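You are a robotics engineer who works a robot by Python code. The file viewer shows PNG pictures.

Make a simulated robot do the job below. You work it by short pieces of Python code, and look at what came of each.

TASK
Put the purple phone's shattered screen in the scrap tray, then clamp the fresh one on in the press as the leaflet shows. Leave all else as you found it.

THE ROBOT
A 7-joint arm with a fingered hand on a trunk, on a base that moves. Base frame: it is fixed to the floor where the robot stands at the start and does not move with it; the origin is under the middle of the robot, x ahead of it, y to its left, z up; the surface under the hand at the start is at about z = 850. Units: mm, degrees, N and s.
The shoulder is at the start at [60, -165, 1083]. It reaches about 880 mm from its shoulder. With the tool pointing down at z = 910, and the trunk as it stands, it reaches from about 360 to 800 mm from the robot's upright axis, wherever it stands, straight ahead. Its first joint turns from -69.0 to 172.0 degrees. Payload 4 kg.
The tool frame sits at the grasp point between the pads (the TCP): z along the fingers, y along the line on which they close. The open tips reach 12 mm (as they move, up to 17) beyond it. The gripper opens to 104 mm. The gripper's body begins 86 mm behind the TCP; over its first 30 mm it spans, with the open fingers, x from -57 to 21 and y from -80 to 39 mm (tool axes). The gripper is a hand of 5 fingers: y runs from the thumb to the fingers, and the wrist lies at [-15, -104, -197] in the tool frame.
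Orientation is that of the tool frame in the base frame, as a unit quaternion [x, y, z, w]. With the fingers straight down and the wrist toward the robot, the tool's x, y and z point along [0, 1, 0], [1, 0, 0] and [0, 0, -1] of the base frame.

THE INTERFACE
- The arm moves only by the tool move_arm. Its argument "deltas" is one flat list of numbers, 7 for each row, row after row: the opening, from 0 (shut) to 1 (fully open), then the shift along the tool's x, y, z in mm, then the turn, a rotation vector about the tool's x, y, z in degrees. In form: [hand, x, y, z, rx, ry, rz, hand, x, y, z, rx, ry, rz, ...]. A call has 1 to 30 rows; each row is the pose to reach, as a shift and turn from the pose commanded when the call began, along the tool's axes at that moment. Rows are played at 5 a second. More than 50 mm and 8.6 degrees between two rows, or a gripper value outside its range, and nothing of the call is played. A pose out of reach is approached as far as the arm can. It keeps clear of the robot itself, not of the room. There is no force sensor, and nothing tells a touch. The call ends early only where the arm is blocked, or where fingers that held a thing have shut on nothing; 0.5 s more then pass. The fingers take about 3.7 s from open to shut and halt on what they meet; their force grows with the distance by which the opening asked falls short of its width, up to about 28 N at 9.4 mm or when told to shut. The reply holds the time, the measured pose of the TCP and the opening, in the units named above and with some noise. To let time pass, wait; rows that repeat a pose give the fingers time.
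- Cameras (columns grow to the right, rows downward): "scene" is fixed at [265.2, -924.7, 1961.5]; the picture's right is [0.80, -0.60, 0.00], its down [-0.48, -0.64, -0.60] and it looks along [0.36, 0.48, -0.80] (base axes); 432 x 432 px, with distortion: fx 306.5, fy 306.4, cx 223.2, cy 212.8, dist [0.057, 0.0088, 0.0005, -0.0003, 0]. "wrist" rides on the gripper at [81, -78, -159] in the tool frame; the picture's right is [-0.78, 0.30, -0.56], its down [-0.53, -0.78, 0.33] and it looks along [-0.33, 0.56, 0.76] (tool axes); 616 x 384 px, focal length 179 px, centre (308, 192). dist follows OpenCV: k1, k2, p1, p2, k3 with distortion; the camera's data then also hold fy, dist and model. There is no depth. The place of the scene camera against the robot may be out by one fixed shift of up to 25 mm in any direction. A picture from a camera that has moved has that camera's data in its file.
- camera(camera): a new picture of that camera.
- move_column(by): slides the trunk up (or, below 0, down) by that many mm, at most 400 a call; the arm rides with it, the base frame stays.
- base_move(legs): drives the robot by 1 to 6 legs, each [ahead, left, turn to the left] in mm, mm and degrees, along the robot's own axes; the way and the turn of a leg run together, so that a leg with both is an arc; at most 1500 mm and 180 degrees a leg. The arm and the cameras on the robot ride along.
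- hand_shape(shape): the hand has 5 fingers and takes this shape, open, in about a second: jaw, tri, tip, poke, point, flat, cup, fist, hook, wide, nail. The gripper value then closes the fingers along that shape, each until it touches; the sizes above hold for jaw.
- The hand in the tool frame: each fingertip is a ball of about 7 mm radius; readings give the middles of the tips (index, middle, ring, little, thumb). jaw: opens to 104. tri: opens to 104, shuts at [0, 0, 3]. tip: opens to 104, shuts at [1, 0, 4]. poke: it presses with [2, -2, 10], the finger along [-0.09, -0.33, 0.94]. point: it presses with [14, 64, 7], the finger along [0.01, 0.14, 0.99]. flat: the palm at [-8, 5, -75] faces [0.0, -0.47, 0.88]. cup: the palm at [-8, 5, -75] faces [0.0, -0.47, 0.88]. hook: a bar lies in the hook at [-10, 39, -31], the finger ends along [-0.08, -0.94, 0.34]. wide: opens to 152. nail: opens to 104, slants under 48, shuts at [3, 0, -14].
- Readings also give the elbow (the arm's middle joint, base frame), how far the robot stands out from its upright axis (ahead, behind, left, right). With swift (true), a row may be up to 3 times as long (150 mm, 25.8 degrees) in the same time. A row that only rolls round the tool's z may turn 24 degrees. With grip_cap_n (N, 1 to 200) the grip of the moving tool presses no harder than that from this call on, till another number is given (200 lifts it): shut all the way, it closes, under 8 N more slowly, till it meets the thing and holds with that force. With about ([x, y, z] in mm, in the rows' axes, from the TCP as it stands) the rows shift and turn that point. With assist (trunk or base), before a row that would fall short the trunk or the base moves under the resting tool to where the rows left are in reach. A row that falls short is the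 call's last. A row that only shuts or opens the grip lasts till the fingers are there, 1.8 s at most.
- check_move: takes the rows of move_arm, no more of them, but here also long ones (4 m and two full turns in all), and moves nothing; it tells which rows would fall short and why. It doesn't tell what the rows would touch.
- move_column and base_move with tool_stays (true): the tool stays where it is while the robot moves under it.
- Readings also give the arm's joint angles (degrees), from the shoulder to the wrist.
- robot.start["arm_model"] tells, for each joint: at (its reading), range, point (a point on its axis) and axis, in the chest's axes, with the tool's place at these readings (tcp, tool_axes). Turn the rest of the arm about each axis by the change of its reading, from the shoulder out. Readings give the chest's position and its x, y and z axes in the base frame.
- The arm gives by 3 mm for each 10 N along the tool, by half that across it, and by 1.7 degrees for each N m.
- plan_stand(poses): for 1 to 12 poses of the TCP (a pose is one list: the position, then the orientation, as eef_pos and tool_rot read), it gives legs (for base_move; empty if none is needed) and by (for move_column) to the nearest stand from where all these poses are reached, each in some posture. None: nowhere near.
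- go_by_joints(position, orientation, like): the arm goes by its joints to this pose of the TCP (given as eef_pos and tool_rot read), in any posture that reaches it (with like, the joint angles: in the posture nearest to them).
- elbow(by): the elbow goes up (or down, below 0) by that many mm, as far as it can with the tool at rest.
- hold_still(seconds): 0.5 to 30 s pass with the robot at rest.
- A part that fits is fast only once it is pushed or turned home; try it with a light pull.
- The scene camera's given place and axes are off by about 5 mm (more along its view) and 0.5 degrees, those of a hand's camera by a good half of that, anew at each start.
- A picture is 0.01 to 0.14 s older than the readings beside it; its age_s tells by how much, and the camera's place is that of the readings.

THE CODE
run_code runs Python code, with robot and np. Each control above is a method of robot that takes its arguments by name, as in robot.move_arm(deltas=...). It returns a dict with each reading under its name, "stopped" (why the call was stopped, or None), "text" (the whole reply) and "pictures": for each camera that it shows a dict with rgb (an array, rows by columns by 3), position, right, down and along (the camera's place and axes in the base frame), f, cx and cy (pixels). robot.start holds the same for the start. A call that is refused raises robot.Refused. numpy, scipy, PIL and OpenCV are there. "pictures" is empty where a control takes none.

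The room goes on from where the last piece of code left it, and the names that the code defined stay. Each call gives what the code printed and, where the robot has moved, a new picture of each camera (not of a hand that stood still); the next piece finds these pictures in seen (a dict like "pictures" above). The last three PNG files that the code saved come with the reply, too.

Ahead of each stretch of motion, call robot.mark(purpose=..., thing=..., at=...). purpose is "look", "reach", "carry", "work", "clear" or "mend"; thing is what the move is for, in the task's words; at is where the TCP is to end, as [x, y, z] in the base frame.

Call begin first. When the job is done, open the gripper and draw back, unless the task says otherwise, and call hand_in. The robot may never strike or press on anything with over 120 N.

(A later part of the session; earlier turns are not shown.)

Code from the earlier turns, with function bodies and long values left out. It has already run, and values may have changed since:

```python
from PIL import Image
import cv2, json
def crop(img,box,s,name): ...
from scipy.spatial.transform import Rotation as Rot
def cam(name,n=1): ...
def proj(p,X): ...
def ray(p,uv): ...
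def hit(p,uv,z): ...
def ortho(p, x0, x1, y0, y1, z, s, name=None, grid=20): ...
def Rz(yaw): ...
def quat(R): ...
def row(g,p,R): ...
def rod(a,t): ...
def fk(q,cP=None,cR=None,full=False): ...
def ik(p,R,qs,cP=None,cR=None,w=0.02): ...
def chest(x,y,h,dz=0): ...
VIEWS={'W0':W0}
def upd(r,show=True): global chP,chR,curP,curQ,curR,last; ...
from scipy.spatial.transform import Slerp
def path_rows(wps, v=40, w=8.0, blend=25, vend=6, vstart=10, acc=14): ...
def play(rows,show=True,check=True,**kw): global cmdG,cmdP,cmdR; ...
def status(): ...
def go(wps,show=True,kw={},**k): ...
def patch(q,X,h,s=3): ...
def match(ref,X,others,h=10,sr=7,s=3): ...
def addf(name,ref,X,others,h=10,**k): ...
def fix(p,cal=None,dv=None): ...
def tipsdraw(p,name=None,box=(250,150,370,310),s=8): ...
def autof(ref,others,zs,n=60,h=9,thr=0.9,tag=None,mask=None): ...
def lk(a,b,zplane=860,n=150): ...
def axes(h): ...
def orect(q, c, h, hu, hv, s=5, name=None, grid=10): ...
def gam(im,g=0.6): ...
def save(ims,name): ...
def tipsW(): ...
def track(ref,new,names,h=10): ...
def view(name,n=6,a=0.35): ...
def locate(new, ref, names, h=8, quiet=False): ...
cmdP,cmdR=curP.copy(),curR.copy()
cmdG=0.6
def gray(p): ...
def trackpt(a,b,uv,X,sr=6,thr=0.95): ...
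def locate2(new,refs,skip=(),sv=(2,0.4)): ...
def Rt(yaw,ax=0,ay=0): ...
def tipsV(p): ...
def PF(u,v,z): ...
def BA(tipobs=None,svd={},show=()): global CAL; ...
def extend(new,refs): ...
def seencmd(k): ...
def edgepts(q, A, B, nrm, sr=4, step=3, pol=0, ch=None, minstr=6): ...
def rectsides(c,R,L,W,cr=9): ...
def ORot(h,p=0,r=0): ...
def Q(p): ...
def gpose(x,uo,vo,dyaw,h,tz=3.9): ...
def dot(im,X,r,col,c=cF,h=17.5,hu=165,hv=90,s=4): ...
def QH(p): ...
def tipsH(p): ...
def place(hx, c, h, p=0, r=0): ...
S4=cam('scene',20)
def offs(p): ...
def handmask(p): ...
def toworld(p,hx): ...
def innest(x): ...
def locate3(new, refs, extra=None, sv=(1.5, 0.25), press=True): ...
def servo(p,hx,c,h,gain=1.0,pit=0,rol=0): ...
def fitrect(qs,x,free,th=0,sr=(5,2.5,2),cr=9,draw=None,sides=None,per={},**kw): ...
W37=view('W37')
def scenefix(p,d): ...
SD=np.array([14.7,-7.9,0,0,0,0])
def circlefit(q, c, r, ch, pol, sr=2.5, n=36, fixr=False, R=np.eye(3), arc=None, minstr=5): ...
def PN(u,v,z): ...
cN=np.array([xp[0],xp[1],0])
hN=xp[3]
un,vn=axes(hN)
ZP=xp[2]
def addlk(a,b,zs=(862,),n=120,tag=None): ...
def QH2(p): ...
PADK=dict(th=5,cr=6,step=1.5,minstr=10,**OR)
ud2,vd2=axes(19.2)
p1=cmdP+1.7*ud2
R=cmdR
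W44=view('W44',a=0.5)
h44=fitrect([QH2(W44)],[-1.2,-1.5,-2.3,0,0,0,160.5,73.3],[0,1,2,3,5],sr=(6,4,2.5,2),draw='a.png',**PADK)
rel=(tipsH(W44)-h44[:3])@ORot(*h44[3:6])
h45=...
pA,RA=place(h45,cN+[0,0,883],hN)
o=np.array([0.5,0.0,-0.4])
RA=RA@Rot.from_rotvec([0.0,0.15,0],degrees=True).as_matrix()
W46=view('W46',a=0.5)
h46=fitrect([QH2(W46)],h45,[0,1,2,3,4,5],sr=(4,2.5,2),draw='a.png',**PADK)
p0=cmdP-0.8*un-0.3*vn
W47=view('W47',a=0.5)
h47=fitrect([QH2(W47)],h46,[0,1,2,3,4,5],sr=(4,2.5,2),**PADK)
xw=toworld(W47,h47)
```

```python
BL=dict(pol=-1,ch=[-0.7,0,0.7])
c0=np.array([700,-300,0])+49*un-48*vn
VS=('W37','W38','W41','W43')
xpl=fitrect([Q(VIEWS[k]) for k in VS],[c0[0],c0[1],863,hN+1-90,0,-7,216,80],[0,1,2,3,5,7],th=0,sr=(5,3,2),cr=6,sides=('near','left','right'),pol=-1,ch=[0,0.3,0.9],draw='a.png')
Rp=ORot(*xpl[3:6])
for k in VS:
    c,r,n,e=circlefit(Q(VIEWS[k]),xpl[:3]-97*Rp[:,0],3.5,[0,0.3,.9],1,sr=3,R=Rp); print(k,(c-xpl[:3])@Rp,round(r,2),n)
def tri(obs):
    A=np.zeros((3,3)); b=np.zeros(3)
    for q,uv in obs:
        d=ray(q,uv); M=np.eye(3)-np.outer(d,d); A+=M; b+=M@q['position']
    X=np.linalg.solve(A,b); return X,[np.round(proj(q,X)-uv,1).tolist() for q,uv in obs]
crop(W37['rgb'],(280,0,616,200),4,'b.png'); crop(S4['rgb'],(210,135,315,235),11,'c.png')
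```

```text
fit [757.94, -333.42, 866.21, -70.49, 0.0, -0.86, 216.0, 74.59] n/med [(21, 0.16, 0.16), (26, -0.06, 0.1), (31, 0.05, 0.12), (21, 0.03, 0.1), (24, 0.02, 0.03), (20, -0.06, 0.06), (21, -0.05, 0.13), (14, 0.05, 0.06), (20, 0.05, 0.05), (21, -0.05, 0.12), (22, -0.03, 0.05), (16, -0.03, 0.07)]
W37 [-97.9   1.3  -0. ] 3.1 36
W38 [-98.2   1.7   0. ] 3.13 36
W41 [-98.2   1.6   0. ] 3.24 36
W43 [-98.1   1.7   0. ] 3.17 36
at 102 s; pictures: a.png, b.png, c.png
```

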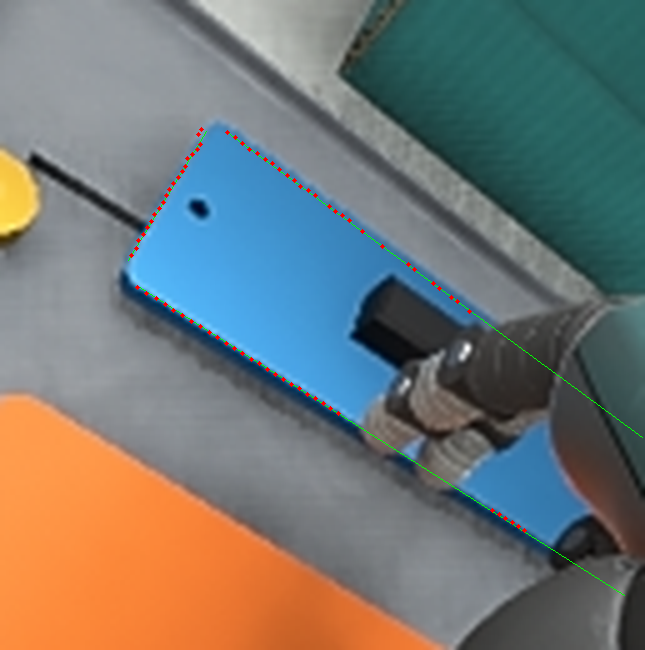

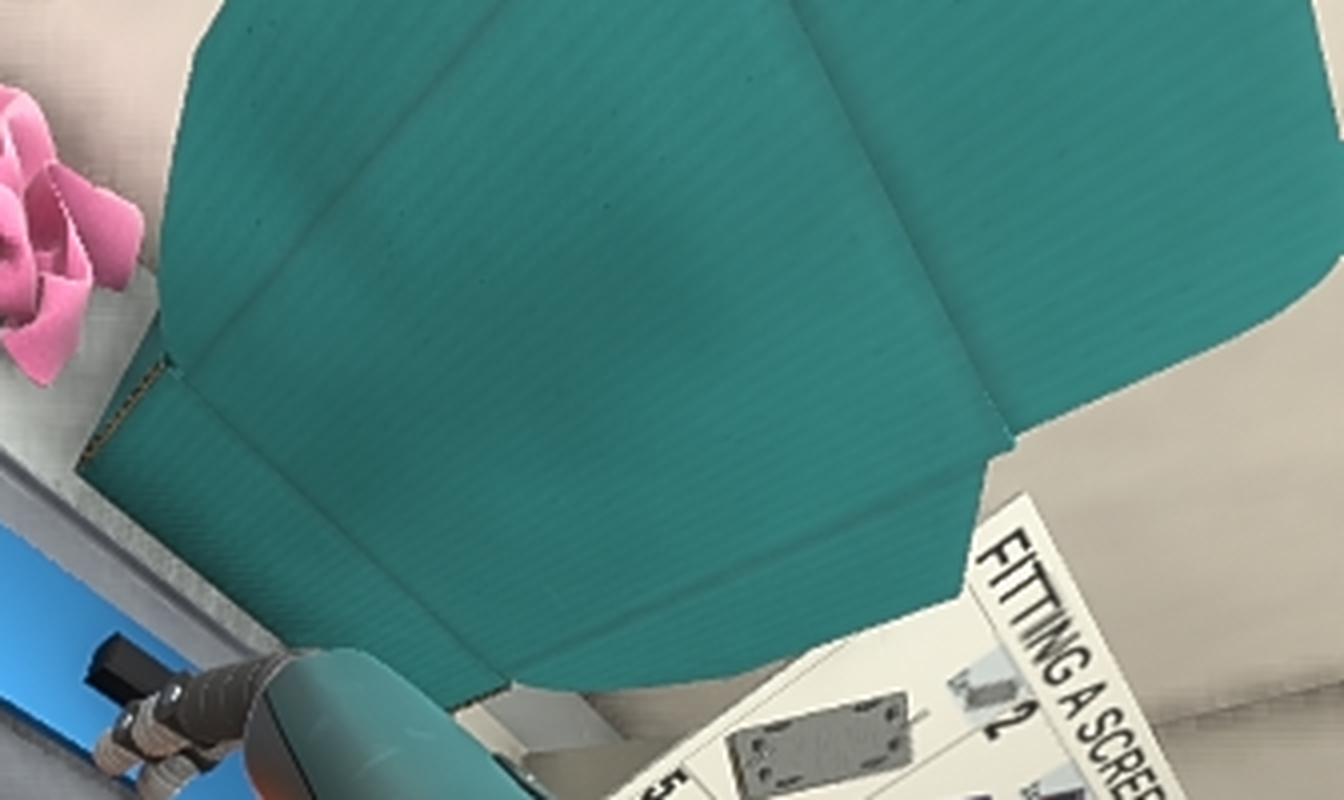

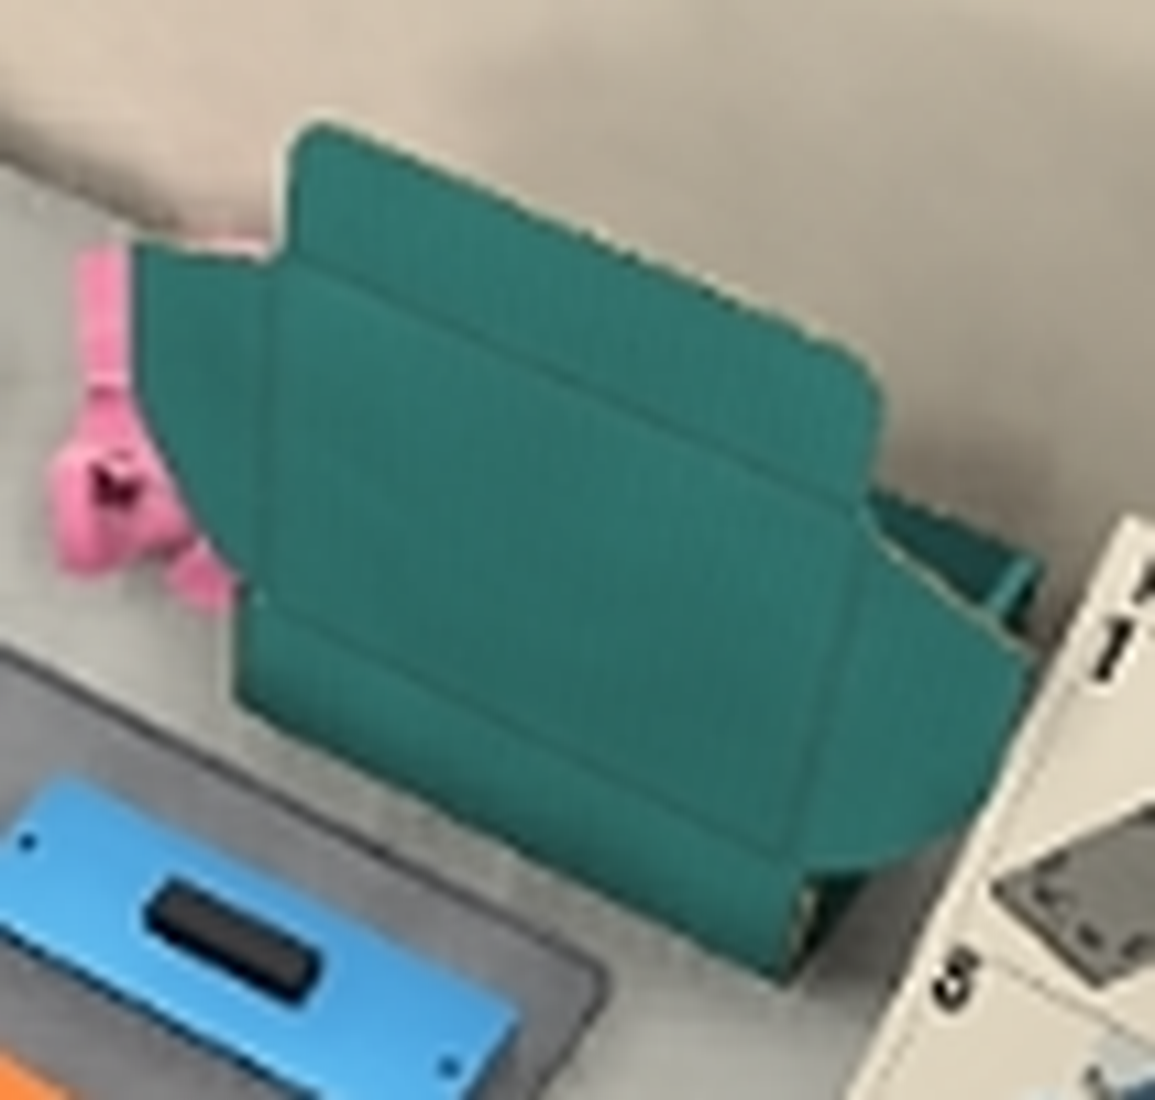

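```python
qs=scenefix(S4,SD); qw=fix(W37); cPl=np.array([758.8,-333.1,0])
for a,b in (((533.3,109.5),(288.1,180.9)),((407,170.7),(282,213.5)),((612,62),(288,168)),((299,116.5),(231,198))):
    X,e=tri([(qw,np.array(a)),(qs,np.array(b))]); print(X,'u,v from plate',round((X-cPl)@un),round((X-cPl)@vn),e)
def zoom(p,X,hw=14,s=14,marks=()):
    q=fix(p); c=proj(q,X); g=np.arange(-hw*s,hw*s)/s; U,V=np.meshgrid(c[0]+g,c[1]+g)
    im=cv2.remap(p['rgb'],U.astype(np.float32),V.astype(np.float32),cv2.INTER_CUBIC)
    for M,col in marks:
        for u_ in (proj(q,np.atleast_2d(M))-c+hw)*s: cv2.circle(im,(int(round(u_[0])),int(round(u_[1]))),1,col,-1)
    return im
def ring(c,r,R=np.eye(3),n=24): a=np.arange(n)*2*np.pi/n; return np.asarray(c,float)+r*(np.cos(a)[:,None]*R[:,0]+np.sin(a)[:,None]*R[:,1])
def studm(u,v=0,zt=896): return [(ring(PN(u,v,ZP),2.5),(255,0,0)),(ring(PN(u,v,zt),2.5),(0,160,0)),(PN(u,v,zt),(0,0,255))]
Image.fromarray(np.vstack([np.hstack([zoom(VIEWS[k],PN(-96.8,0,882),24,8,studm(-96.8)) for k in ks]) for ks in (('W1','W22','W36','W46'),('W37','W10','W2','W3'))])).save('a.png')
save([zoom(VIEWS[k],PN(96.8,0,882),20,9,studm(96.8)) for k in ('W37','W38','W45','W16')],'b.png')
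```

```text
[ 934.  -455.2 1115.9] u,v from plate 127 -172 [[1.1, -2.3], [0.2, 0.8]]
[ 933.4 -464.9  924.1] u,v from plate 123 -181 [[0.4, -1.2], [-0.0, 0.6]]
[ 930.5 -442.3 1178.1] u,v from plate 127 -159 [[0.2, -0.4], [0.0, 0.1]]
[ 853.5 -220.4  847.9] u,v from plate 126 76 [[0.0, -0.6], [0.0, 0.2]]
at 102 s; pictures: a.png, b.png
```

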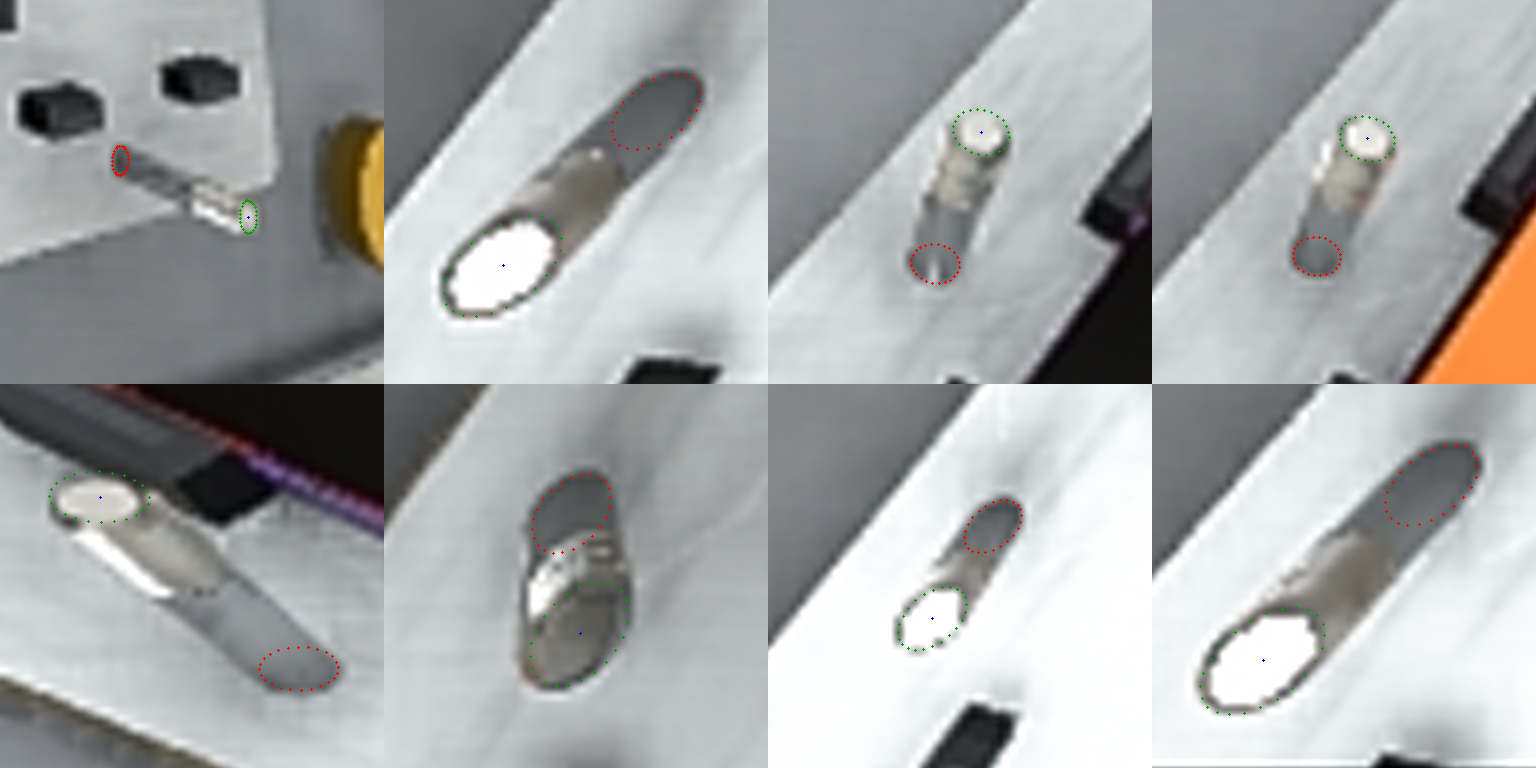

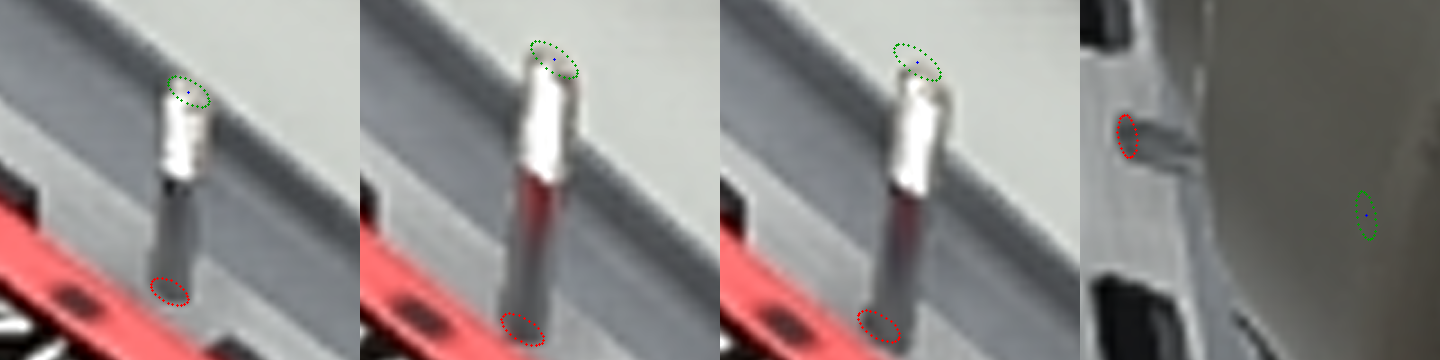

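```python
robot.mark(purpose='reach',thing="blue press plate",at=(cPl+[0,0,880]).tolist())
go([(cmdP+[0,0,52],cmdR,0.80),(cPl+[-10,15,930],Rz(22),0.42),(cPl+[0,0,903],Rz(19.5),0.38)],v=40,w=8.3,vstart=8,acc=12,vend=6,blend=10)
W49=view('W49',a=0.5); locate3('W49',['W37'])
print(last['chest position'])
orect(fix(W49),cPl+[0,0,866.2],-70.5,125,60,5,'b.png'); orect(fix(W49),cN+[0,0,875.7],hN,120,70,4,'c.png')
PLK=dict(th=0,cr=6,step=1.5,pol=-1,ch=[0,0.3,0.9],minstr=10)
xpl=fitrect([Q(VIEWS[k]) for k in ('W49','W37','W38','W43')],xpl,[0,1,2,3,5,7],sr=(4,2.5,2),sides=('near','left','right'),draw='a.png',**PLK)
```

```text
t 105.8 cmd [ 758.8 -333.1  903. ] meas [ 761.  -333.3  902. ] err [ 2.2 -0.2 -1. ] rot err(tool) [-0.09, 0.07, -0.29] grip 39.3
  tips [[8.8, 26.2, 3.9], [-8.7, 27.3, 4.2], [-25.4, -7.5, -56.1], [-37.6, -8.1, -61.7], [0.2, -27.7, 3.4]] 
  q [ 81.5  82.4 -75.9  57.3 100.3 -59.7 -24.4] elbow [344.8, -353.4, 1081.8] ["joints allow a turn about the tool's z of: [130.0, -30.0]"]
W49 0 pts {'far': 30, 'near': 0, 'left': 2, 'right': 39} seen-cmd [1.55, -0.08, -0.48] rot [-0.04, -0.03, -0.16] sd [0.58, 0.36, 0.9, 0.17, 0.14, 0.09] med 0.06
[32.1, 48.5, 1086.3]
fit [758.16, -333.1, 868.55, -70.04, 0.0, 1.7, 216.0, 75.24] n/med [(43, 0.01, 0.12), (59, -0.0, 0.01), (108, -0.0, 0.09), (43, 0.07, 0.2), (4, -0.37, 0.37), (61, 0.06, 0.06), (37, -0.01, 0.16), 0, (40, -0.06, 0.06), (38, -0.01, 0.12), 0, (30, -0.03, 0.06)]
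at 106 s; pictures: scene, wrist, b.png, c.png, a.png
```

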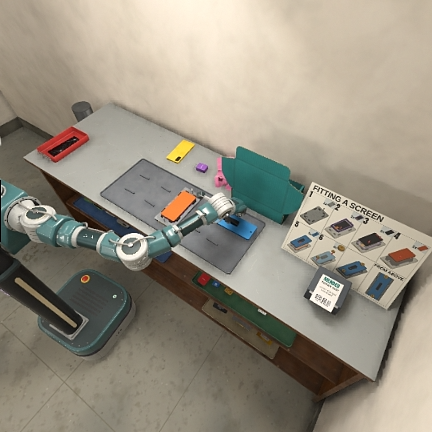

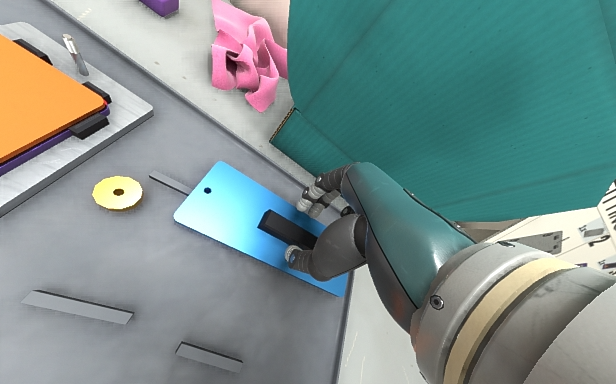

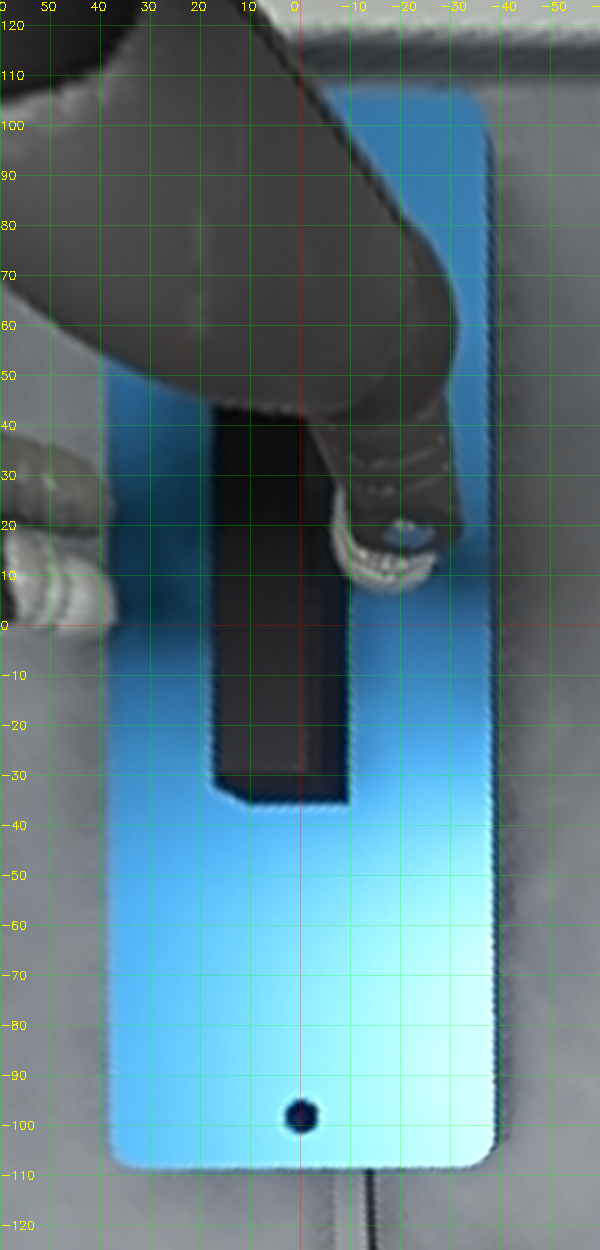

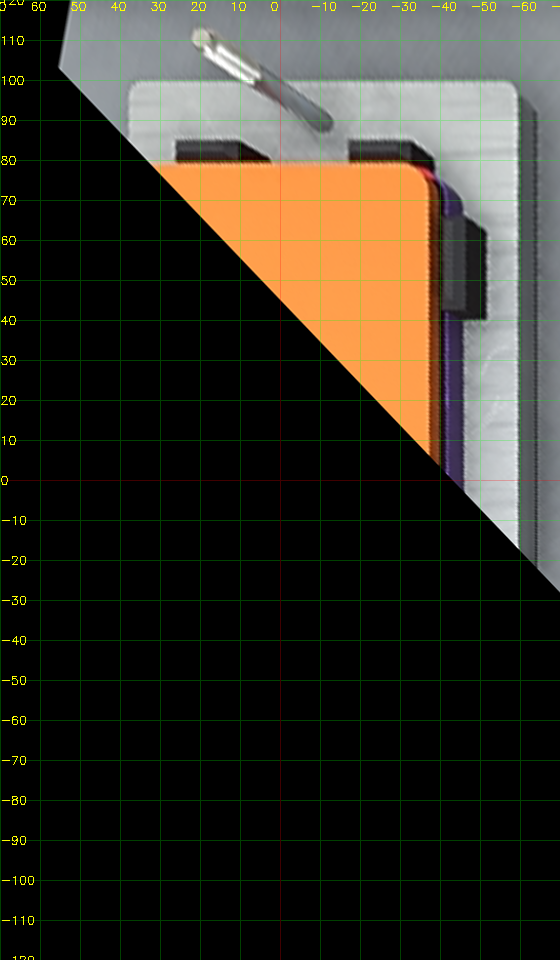

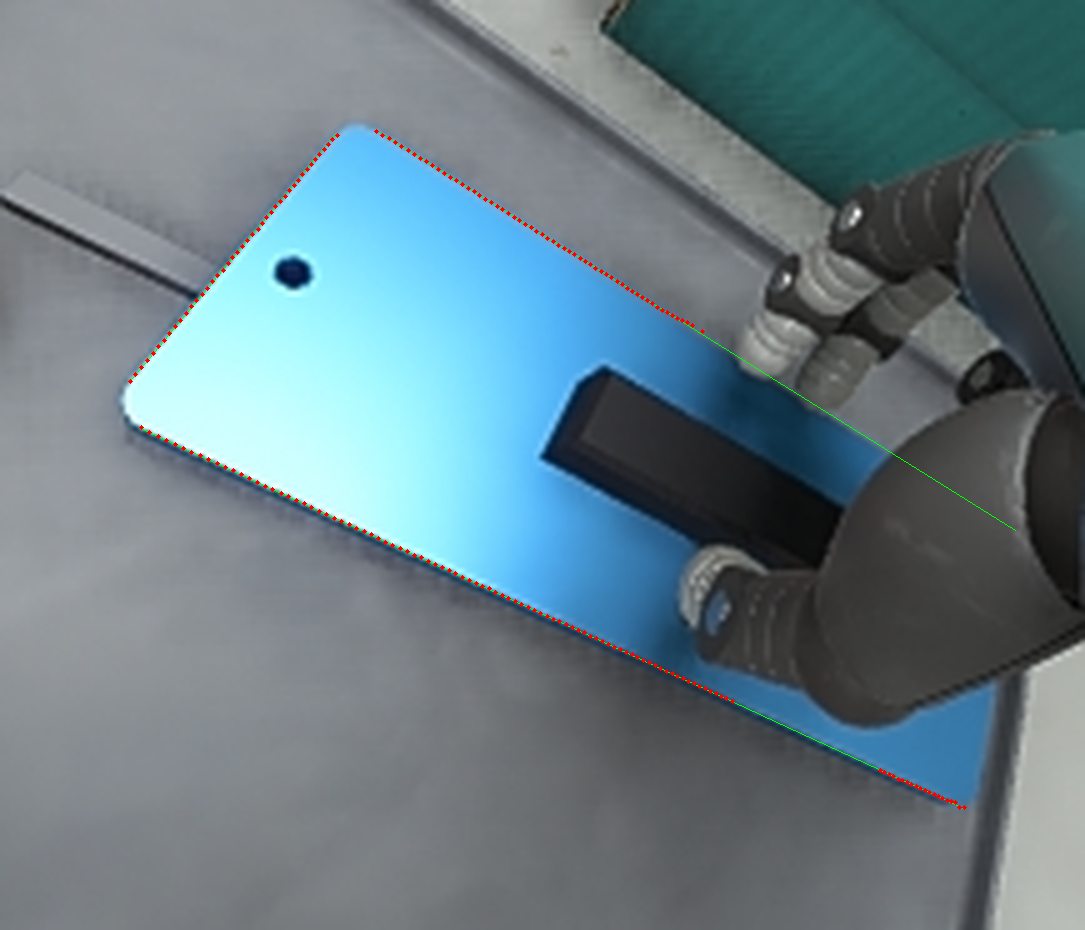

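```python
ul,vl=axes(-70.5); off,offR=offs(W49)
pG=cPl-0.8*ul+0.8*vl+[0,0,881.3]
go([(pG-off,Rz(19.5)@offR.T,0.36)],v=10,vstart=5,acc=5,vend=3)
W50=view('W50',a=0.5)
h50=fitrect([QH2(W50)],[0,-0.8,-15,0,0,0,215.3,76.2],[0,1,2,3],sr=(5,3,2),per={'far':dict(ch=[-.7,0,.7],minstr=4)},**PLK)
rel=(tipsH(W50)-h50[:3])@ORot(*h50[3:6]); print(rel,last['chest position'])
play([(cmdP,cmdR,0.03)]*3,grip_cap_n=14)
W51=view('W51',a=0.5)
h51=fitrect([QH2(W51)],h50,[0,1,2,3,4,5],sr=(5,3,2),per={'far':dict(ch=[-.7,0,.7],minstr=4)},draw='a.png',**PLK)
print((tipsH(W51)-h51[:3])@ORot(*h51[3:6]))
```

```text
t 106.9 cmd [ 757.7 -332.   881.8] meas [ 758.2 -331.6  880.4] err [ 0.5  0.4 -1.4] rot err(tool) [0.18, 0.09, -0.03] grip 37.8
  tips [[9.4, 24.3, 3.6], [-9.6, 26.4, 3.6], [-25.0, -7.0, -55.2], [-37.6, -8.1, -61.7], [0.2, -27.7, 3.4]] 
  q [ 78.5  82.8 -76.7  58.4 101.8 -56.2 -24. ] elbow [344.2, -354.0, 1078.8] ["joints allow a turn about the tool's z of: [130.0, -30.0]"]
fit [1.13, -1.25, -13.1, 0.75, 0.0, 0.0, 215.3, 76.2] n/med [(21, 0.85, 0.85), (43, 0.01, 0.01), (58, -0.11, 0.11), (103, 0.08, 0.08)]
[[-10.2  25.7   9.5]
 [  8.8  27.5   9.5]
 [ -1.7 -26.4   9.7]] [32.0, 48.5, 1086.3]
t 109.1 cmd [ 757.7 -332.   881.8] meas [ 758.1 -331.5  880.8] err [ 0.4  0.5 -1. ] rot err(tool) [0.09, 0.16, -0.03] grip 14.7
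  tips [[8.1, 13.8, 3.6], [-8.8, 14.5, 4.1], [-24.2, -7.1, -63.2], [-35.5, -8.0, -69.2], [0.2, -14.7, 3.6]] 
  q [ 78.6  82.8 -76.7  58.4 101.9 -56.3 -24. ] elbow [344.2, -354.0, 1078.8] ["joints allow a turn about the tool's z of: [130.0, -30.0]"]
fit [0.89, 0.05, -15.33, -0.69, -0.52, 1.38, 215.3, 76.2] n/med [(21, 0.08, 0.22), (43, -0.0, 0.1), (59, -0.0, 0.05), (111, 0.0, 0.0)]
[[ -9.1  13.9  11.5]
 [  7.8  14.8  10.8]
 [ -0.8 -14.5  12.1]]
at 109 s; pictures: scene, wrist, a.png
```

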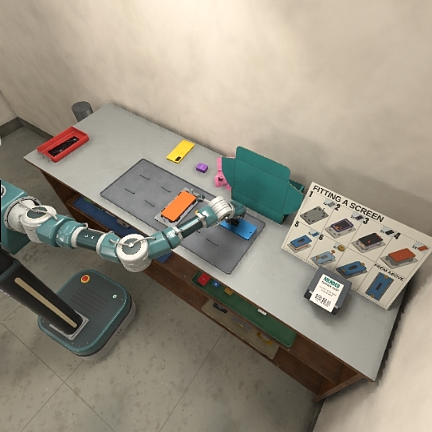

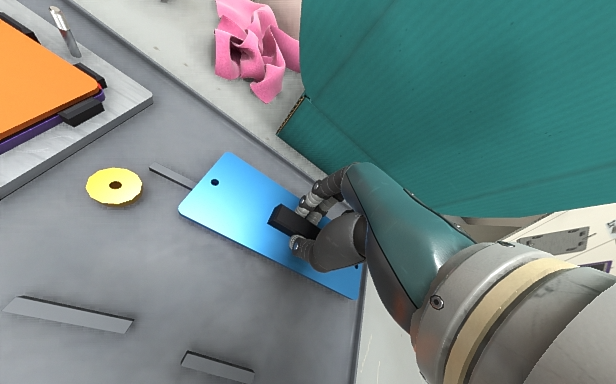

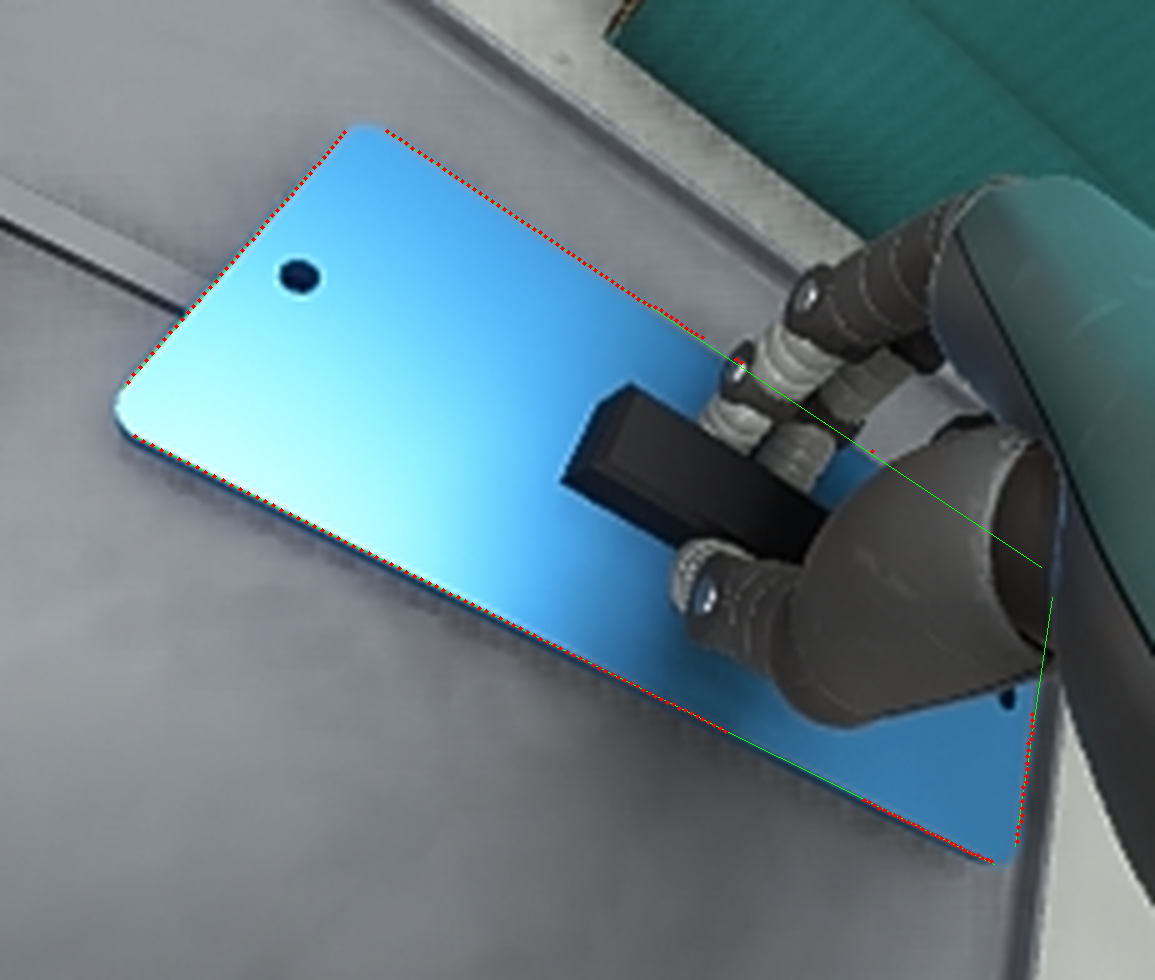

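```python
def QP(p,hand=True):
    q=QH(p) if hand else Q(p); m=np.zeros((384,616),np.uint8)
    cv2.fillPoly(m,[np.array([[293,212],[300,193],[318,175],[347,160],[368,159],[385,168],[415,187],[480,238],[616,264],[616,384],[410,384],[407,335],[380,306],[366,262],[355,264],[324,275],[306,270],[290,256],[286,240],[292,232],[300,230]])],255); q['HM']=m; return q
PLK['per']={'far':dict(ch=[-.7,0,.7],minstr=4)}
locate3('W51',['W37'])
def holes(q,x,D=96.8):
    R=ORot(*x[3:6]); out=[]
    for sg in (-1,1):
        c,r,n,e=circlefit(q,x[:3]+sg*D*R[:,0],3.25,[0,0.3,.9],1,sr=2.9,R=R,fixr=(sg>0)); out.append(c); print('  hole',((c-x[:3])@R).round(2).tolist(),round(r,2),n,round(e,2))
    return np.array(out)
x51=fitrect([QP(W51,False)],[758.8,-333,866.2,-70.5,0,0,215.3,76.2],[0,1,3,6,7],sr=(4,2.5,2),**PLK); holes(QP(W51,False),x51)
h51=fitrect([QP(W51)],np.r_[h51[:6],x51[6:]],[0,1,2,3,4,5],sr=(3,2),**PLK); print(toworld(W51,h51).round(2).tolist())
robot.mark(purpose='carry',thing="blue press plate",at=(cN+[0,0,897]).tolist())
go([(cmdP+[0,0,14],cmdR,cmdG)],v=7,vstart=3,vend=6,acc=3)
W52=view('W52',a=0.5)
h52=fitrect([QP(W52)],h51,[0,1,2,3,4,5],sr=(6,4,3,2),draw='a.png',**PLK); holes(QP(W52),h52)
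print((tipsH(W52)-h52[:3])@ORot(*h52[3:6]))
```

```text
W51 0 pts {'far': 29, 'near': 0, 'left': 0, 'right': 36} seen-cmd [1.12, 0.5, 0.14] rot [0.05, 0.12, 0.1] sd [0.62, 0.91, 1.13, 0.18, 0.17, 0.11] med 0.01
fit [759.54, -332.59, 866.2, -71.35, 0.0, 0.0, 215.96, 76.94] n/med [(25, -0.03, 0.19), (44, 0.0, 0.01), (56, -0.0, 0.08), (136, -0.0, 0.0)]
  hole [-97.66, 0.14, 0.0] 3.35 36 0.01
  hole [97.38, -0.09, 0.0] 3.25 19 0.05
fit [1.12, 0.47, -16.06, -0.69, -0.52, 0.64, 215.96, 76.94] n/med [(25, 0.03, 0.18), (44, -0.01, 0.02), (56, -0.01, 0.06), (136, 0.0, 0.01)]
[759.63, -332.37, 865.85, -71.44, -0.37, 0.54, 215.96, 76.94]
t 110.2 cmd [ 757.7 -332.   895.8] meas [ 759.  -331.8  895.5] err [ 1.3  0.2 -0.3] rot err(tool) [-0.07, 0.13, 0.13] grip 15.0
  tips [[7.7, 15.3, 3.7], [-8.8, 14.5, 4.1], [-24.9, -4.9, -65.2], [-36.4, -5.2, -71.4], [0.2, -14.7, 3.6]] 
  q [ 80.   82.9 -75.6  58.7 100.3 -58.4 -23.2] elbow [341.8, -353.9, 1080.8] ["joints allow a turn about the tool's z of: [130.0, -30.0]"]
fit [1.17, 0.56, -16.23, 0.35, 0.43, 0.7, 215.96, 76.94] n/med [(23, 0.06, 0.19), (44, -0.01, 0.12), (50, -0.01, 0.03), (136, 0.0, 0.01)]
  hole [-97.71, 0.14, -0.0] 3.29 36 0.01
  hole [96.8, -0.0, 0.0] 3.25 0 9
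[[ -8.9  14.9  12.3]
 [  7.6  14.   12. ]
 [ -1.6 -15.1  12.8]]
at 110 s; pictures: scene, wrist, a.png
```

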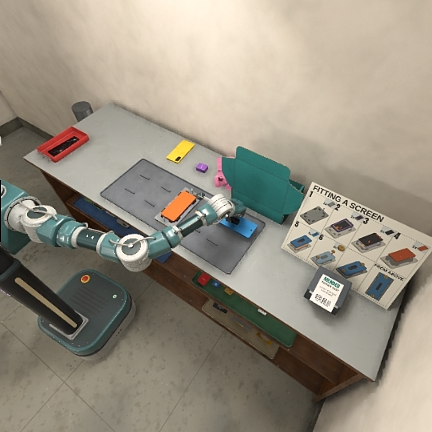

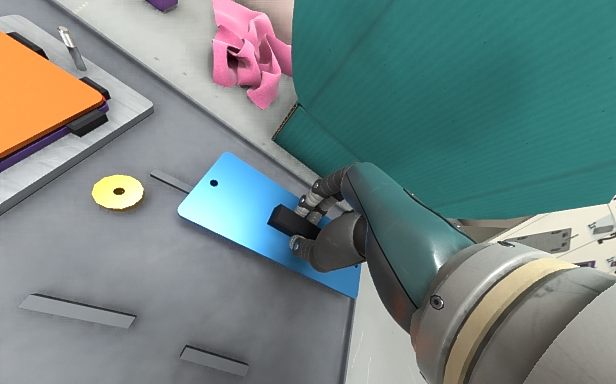

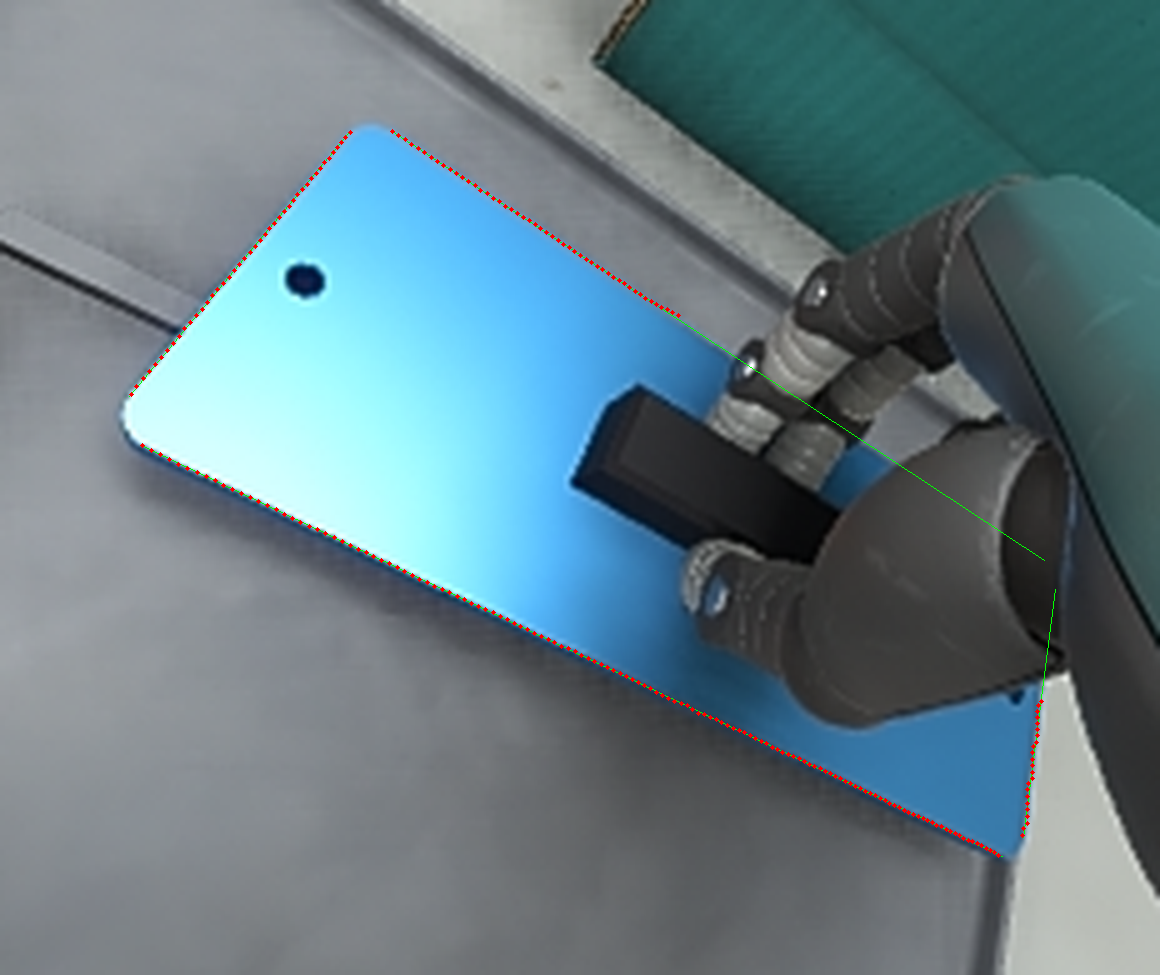

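```python
obs=[]
for k in ('W2','W3','W22','W25','W33','W36','W37','W46','W48'):
    q=Q(VIEWS[k]); c,r,n,e=circlefit(q,PN(-96.8,0,896),2.2,[.3,.3,.6],-1,sr=1.1)
    print(k,round((c-cN)@un,2),round((c-cN)@vn,2),round(r,2),n); obs.append((q,proj(q,c)))
S1t,e=tri(obs); print('near stud',round((S1t-cN)@un,2),round((S1t-cN)@vn,2),S1t[2])
sc=193.8/195.05; Lp,Wp=215.96*sc,76.94*sc
h52=fitrect([QP(W52)],np.r_[h52[:6],Lp,Wp],[0,1,2,3,4,5],sr=(3,2),**PLK)
pA,RA=place(h52,cN+[0,0,907],hN); o=np.array([0.8,0.3,-0.4]); RA=RA@Rot.from_rotvec([0.25,-0.05,-0.15],degrees=True).as_matrix()
Rm=Slerp([0,1],Rot.from_matrix([cmdR,RA]))(0.3).as_matrix()
go([(cmdP+[0,0,46],cmdR,cmdG),(PN(25,-165,944),Rm,cmdG),(pA-o+[0,0,20],RA,cmdG),(pA-o,RA,cmdG)],v=30,w=7,vstart=6,acc=8,vend=2.5,blend=6)
W53=view('W53',a=0.5); locate3('W53',['W36','W22','W4','W3','W2'])
h53=fitrect([QP(W53)],h52,[0,1,2,3,4,5],sr=(5,3,2),draw='a.png',**{**PLK,**BL,'per':{'right':dict(ch=[0,.3,.9])}}); innest(toworld(W53,h53))
save([orect(fix(W53),cN+[0,0,907],hN,125,70,4.5),orect(fix(W53),cN+[0,0,ZP],hN,125,70,4.5)],'b.png')
save([zoom(VIEWS[k],PN(96.8,0,882),28,8,studm(96.8)) for k in ('W49','W51')],'c.png')
```

```text
W2 -96.84 0.02 2.13 36
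W3 -96.86 0.04 2.07 36
W22 -96.82 0.0 2.09 36
W25 -96.68 -0.13 1.88 36
W33 -96.77 -0.16 1.89 35
W36 -96.74 -0.14 1.91 36
W37 -97.14 -0.22 2.03 36
W46 -96.8 -0.11 1.93 36
W48 -96.84 -0.15 1.85 36
near stud -96.85 -0.02 895.7304262270372
fit [0.69, 0.03, -15.02, 0.36, 0.52, 0.52, 214.58, 76.45] n/med [(22, 0.03, 0.22), (43, -0.0, 0.12), (50, 0.0, 0.03), (136, 0.0, 0.09)]
t 114.4 cmd [ 623.7 -126.8  922.4] meas [ 625.6 -126.   920.8] err [ 1.9  0.8 -1.6] rot err(tool) [-0.19, -0.14, 0.04] grip 15.0
  tips [[8.7, 14.4, 3.3], [-8.8, 14.5, 4.1], [-24.9, -4.9, -65.2], [-36.4, -5.2, -71.4], [0.2, -14.7, 3.6]] 
  q [ 80.3  76.8 -71.1  78.4 121.7 -92.6 -80.1] elbow [372.4, -332.5, 1076.3] ["joints allow a turn about the tool's z of: [240.0, -100.0]"]
W53 17 pts {'far': 5, 'near': 5, 'left': 0, 'right': 64} seen-cmd [1.83, 0.18, -0.2] rot [-0.15, -0.11, 0.07] sd [0.1, 0.06, 0.21, 0.04, 0.04, 0.02] med 0.08
fit [0.81, -0.1, -14.77, 0.62, 0.87, -0.35, 214.58, 76.45] n/med [(22, 0.02, 0.19), (43, 0.01, 0.13), (59, 0.01, 0.06), (136, 0.01, 0.09)]
in nest frame u,v,z [1.09, -0.6, 907.45] dheading,pitch,roll [0.34, 0.19, -0.98]
at 114 s; pictures: scene, wrist, a.png, b.png, c.png
```

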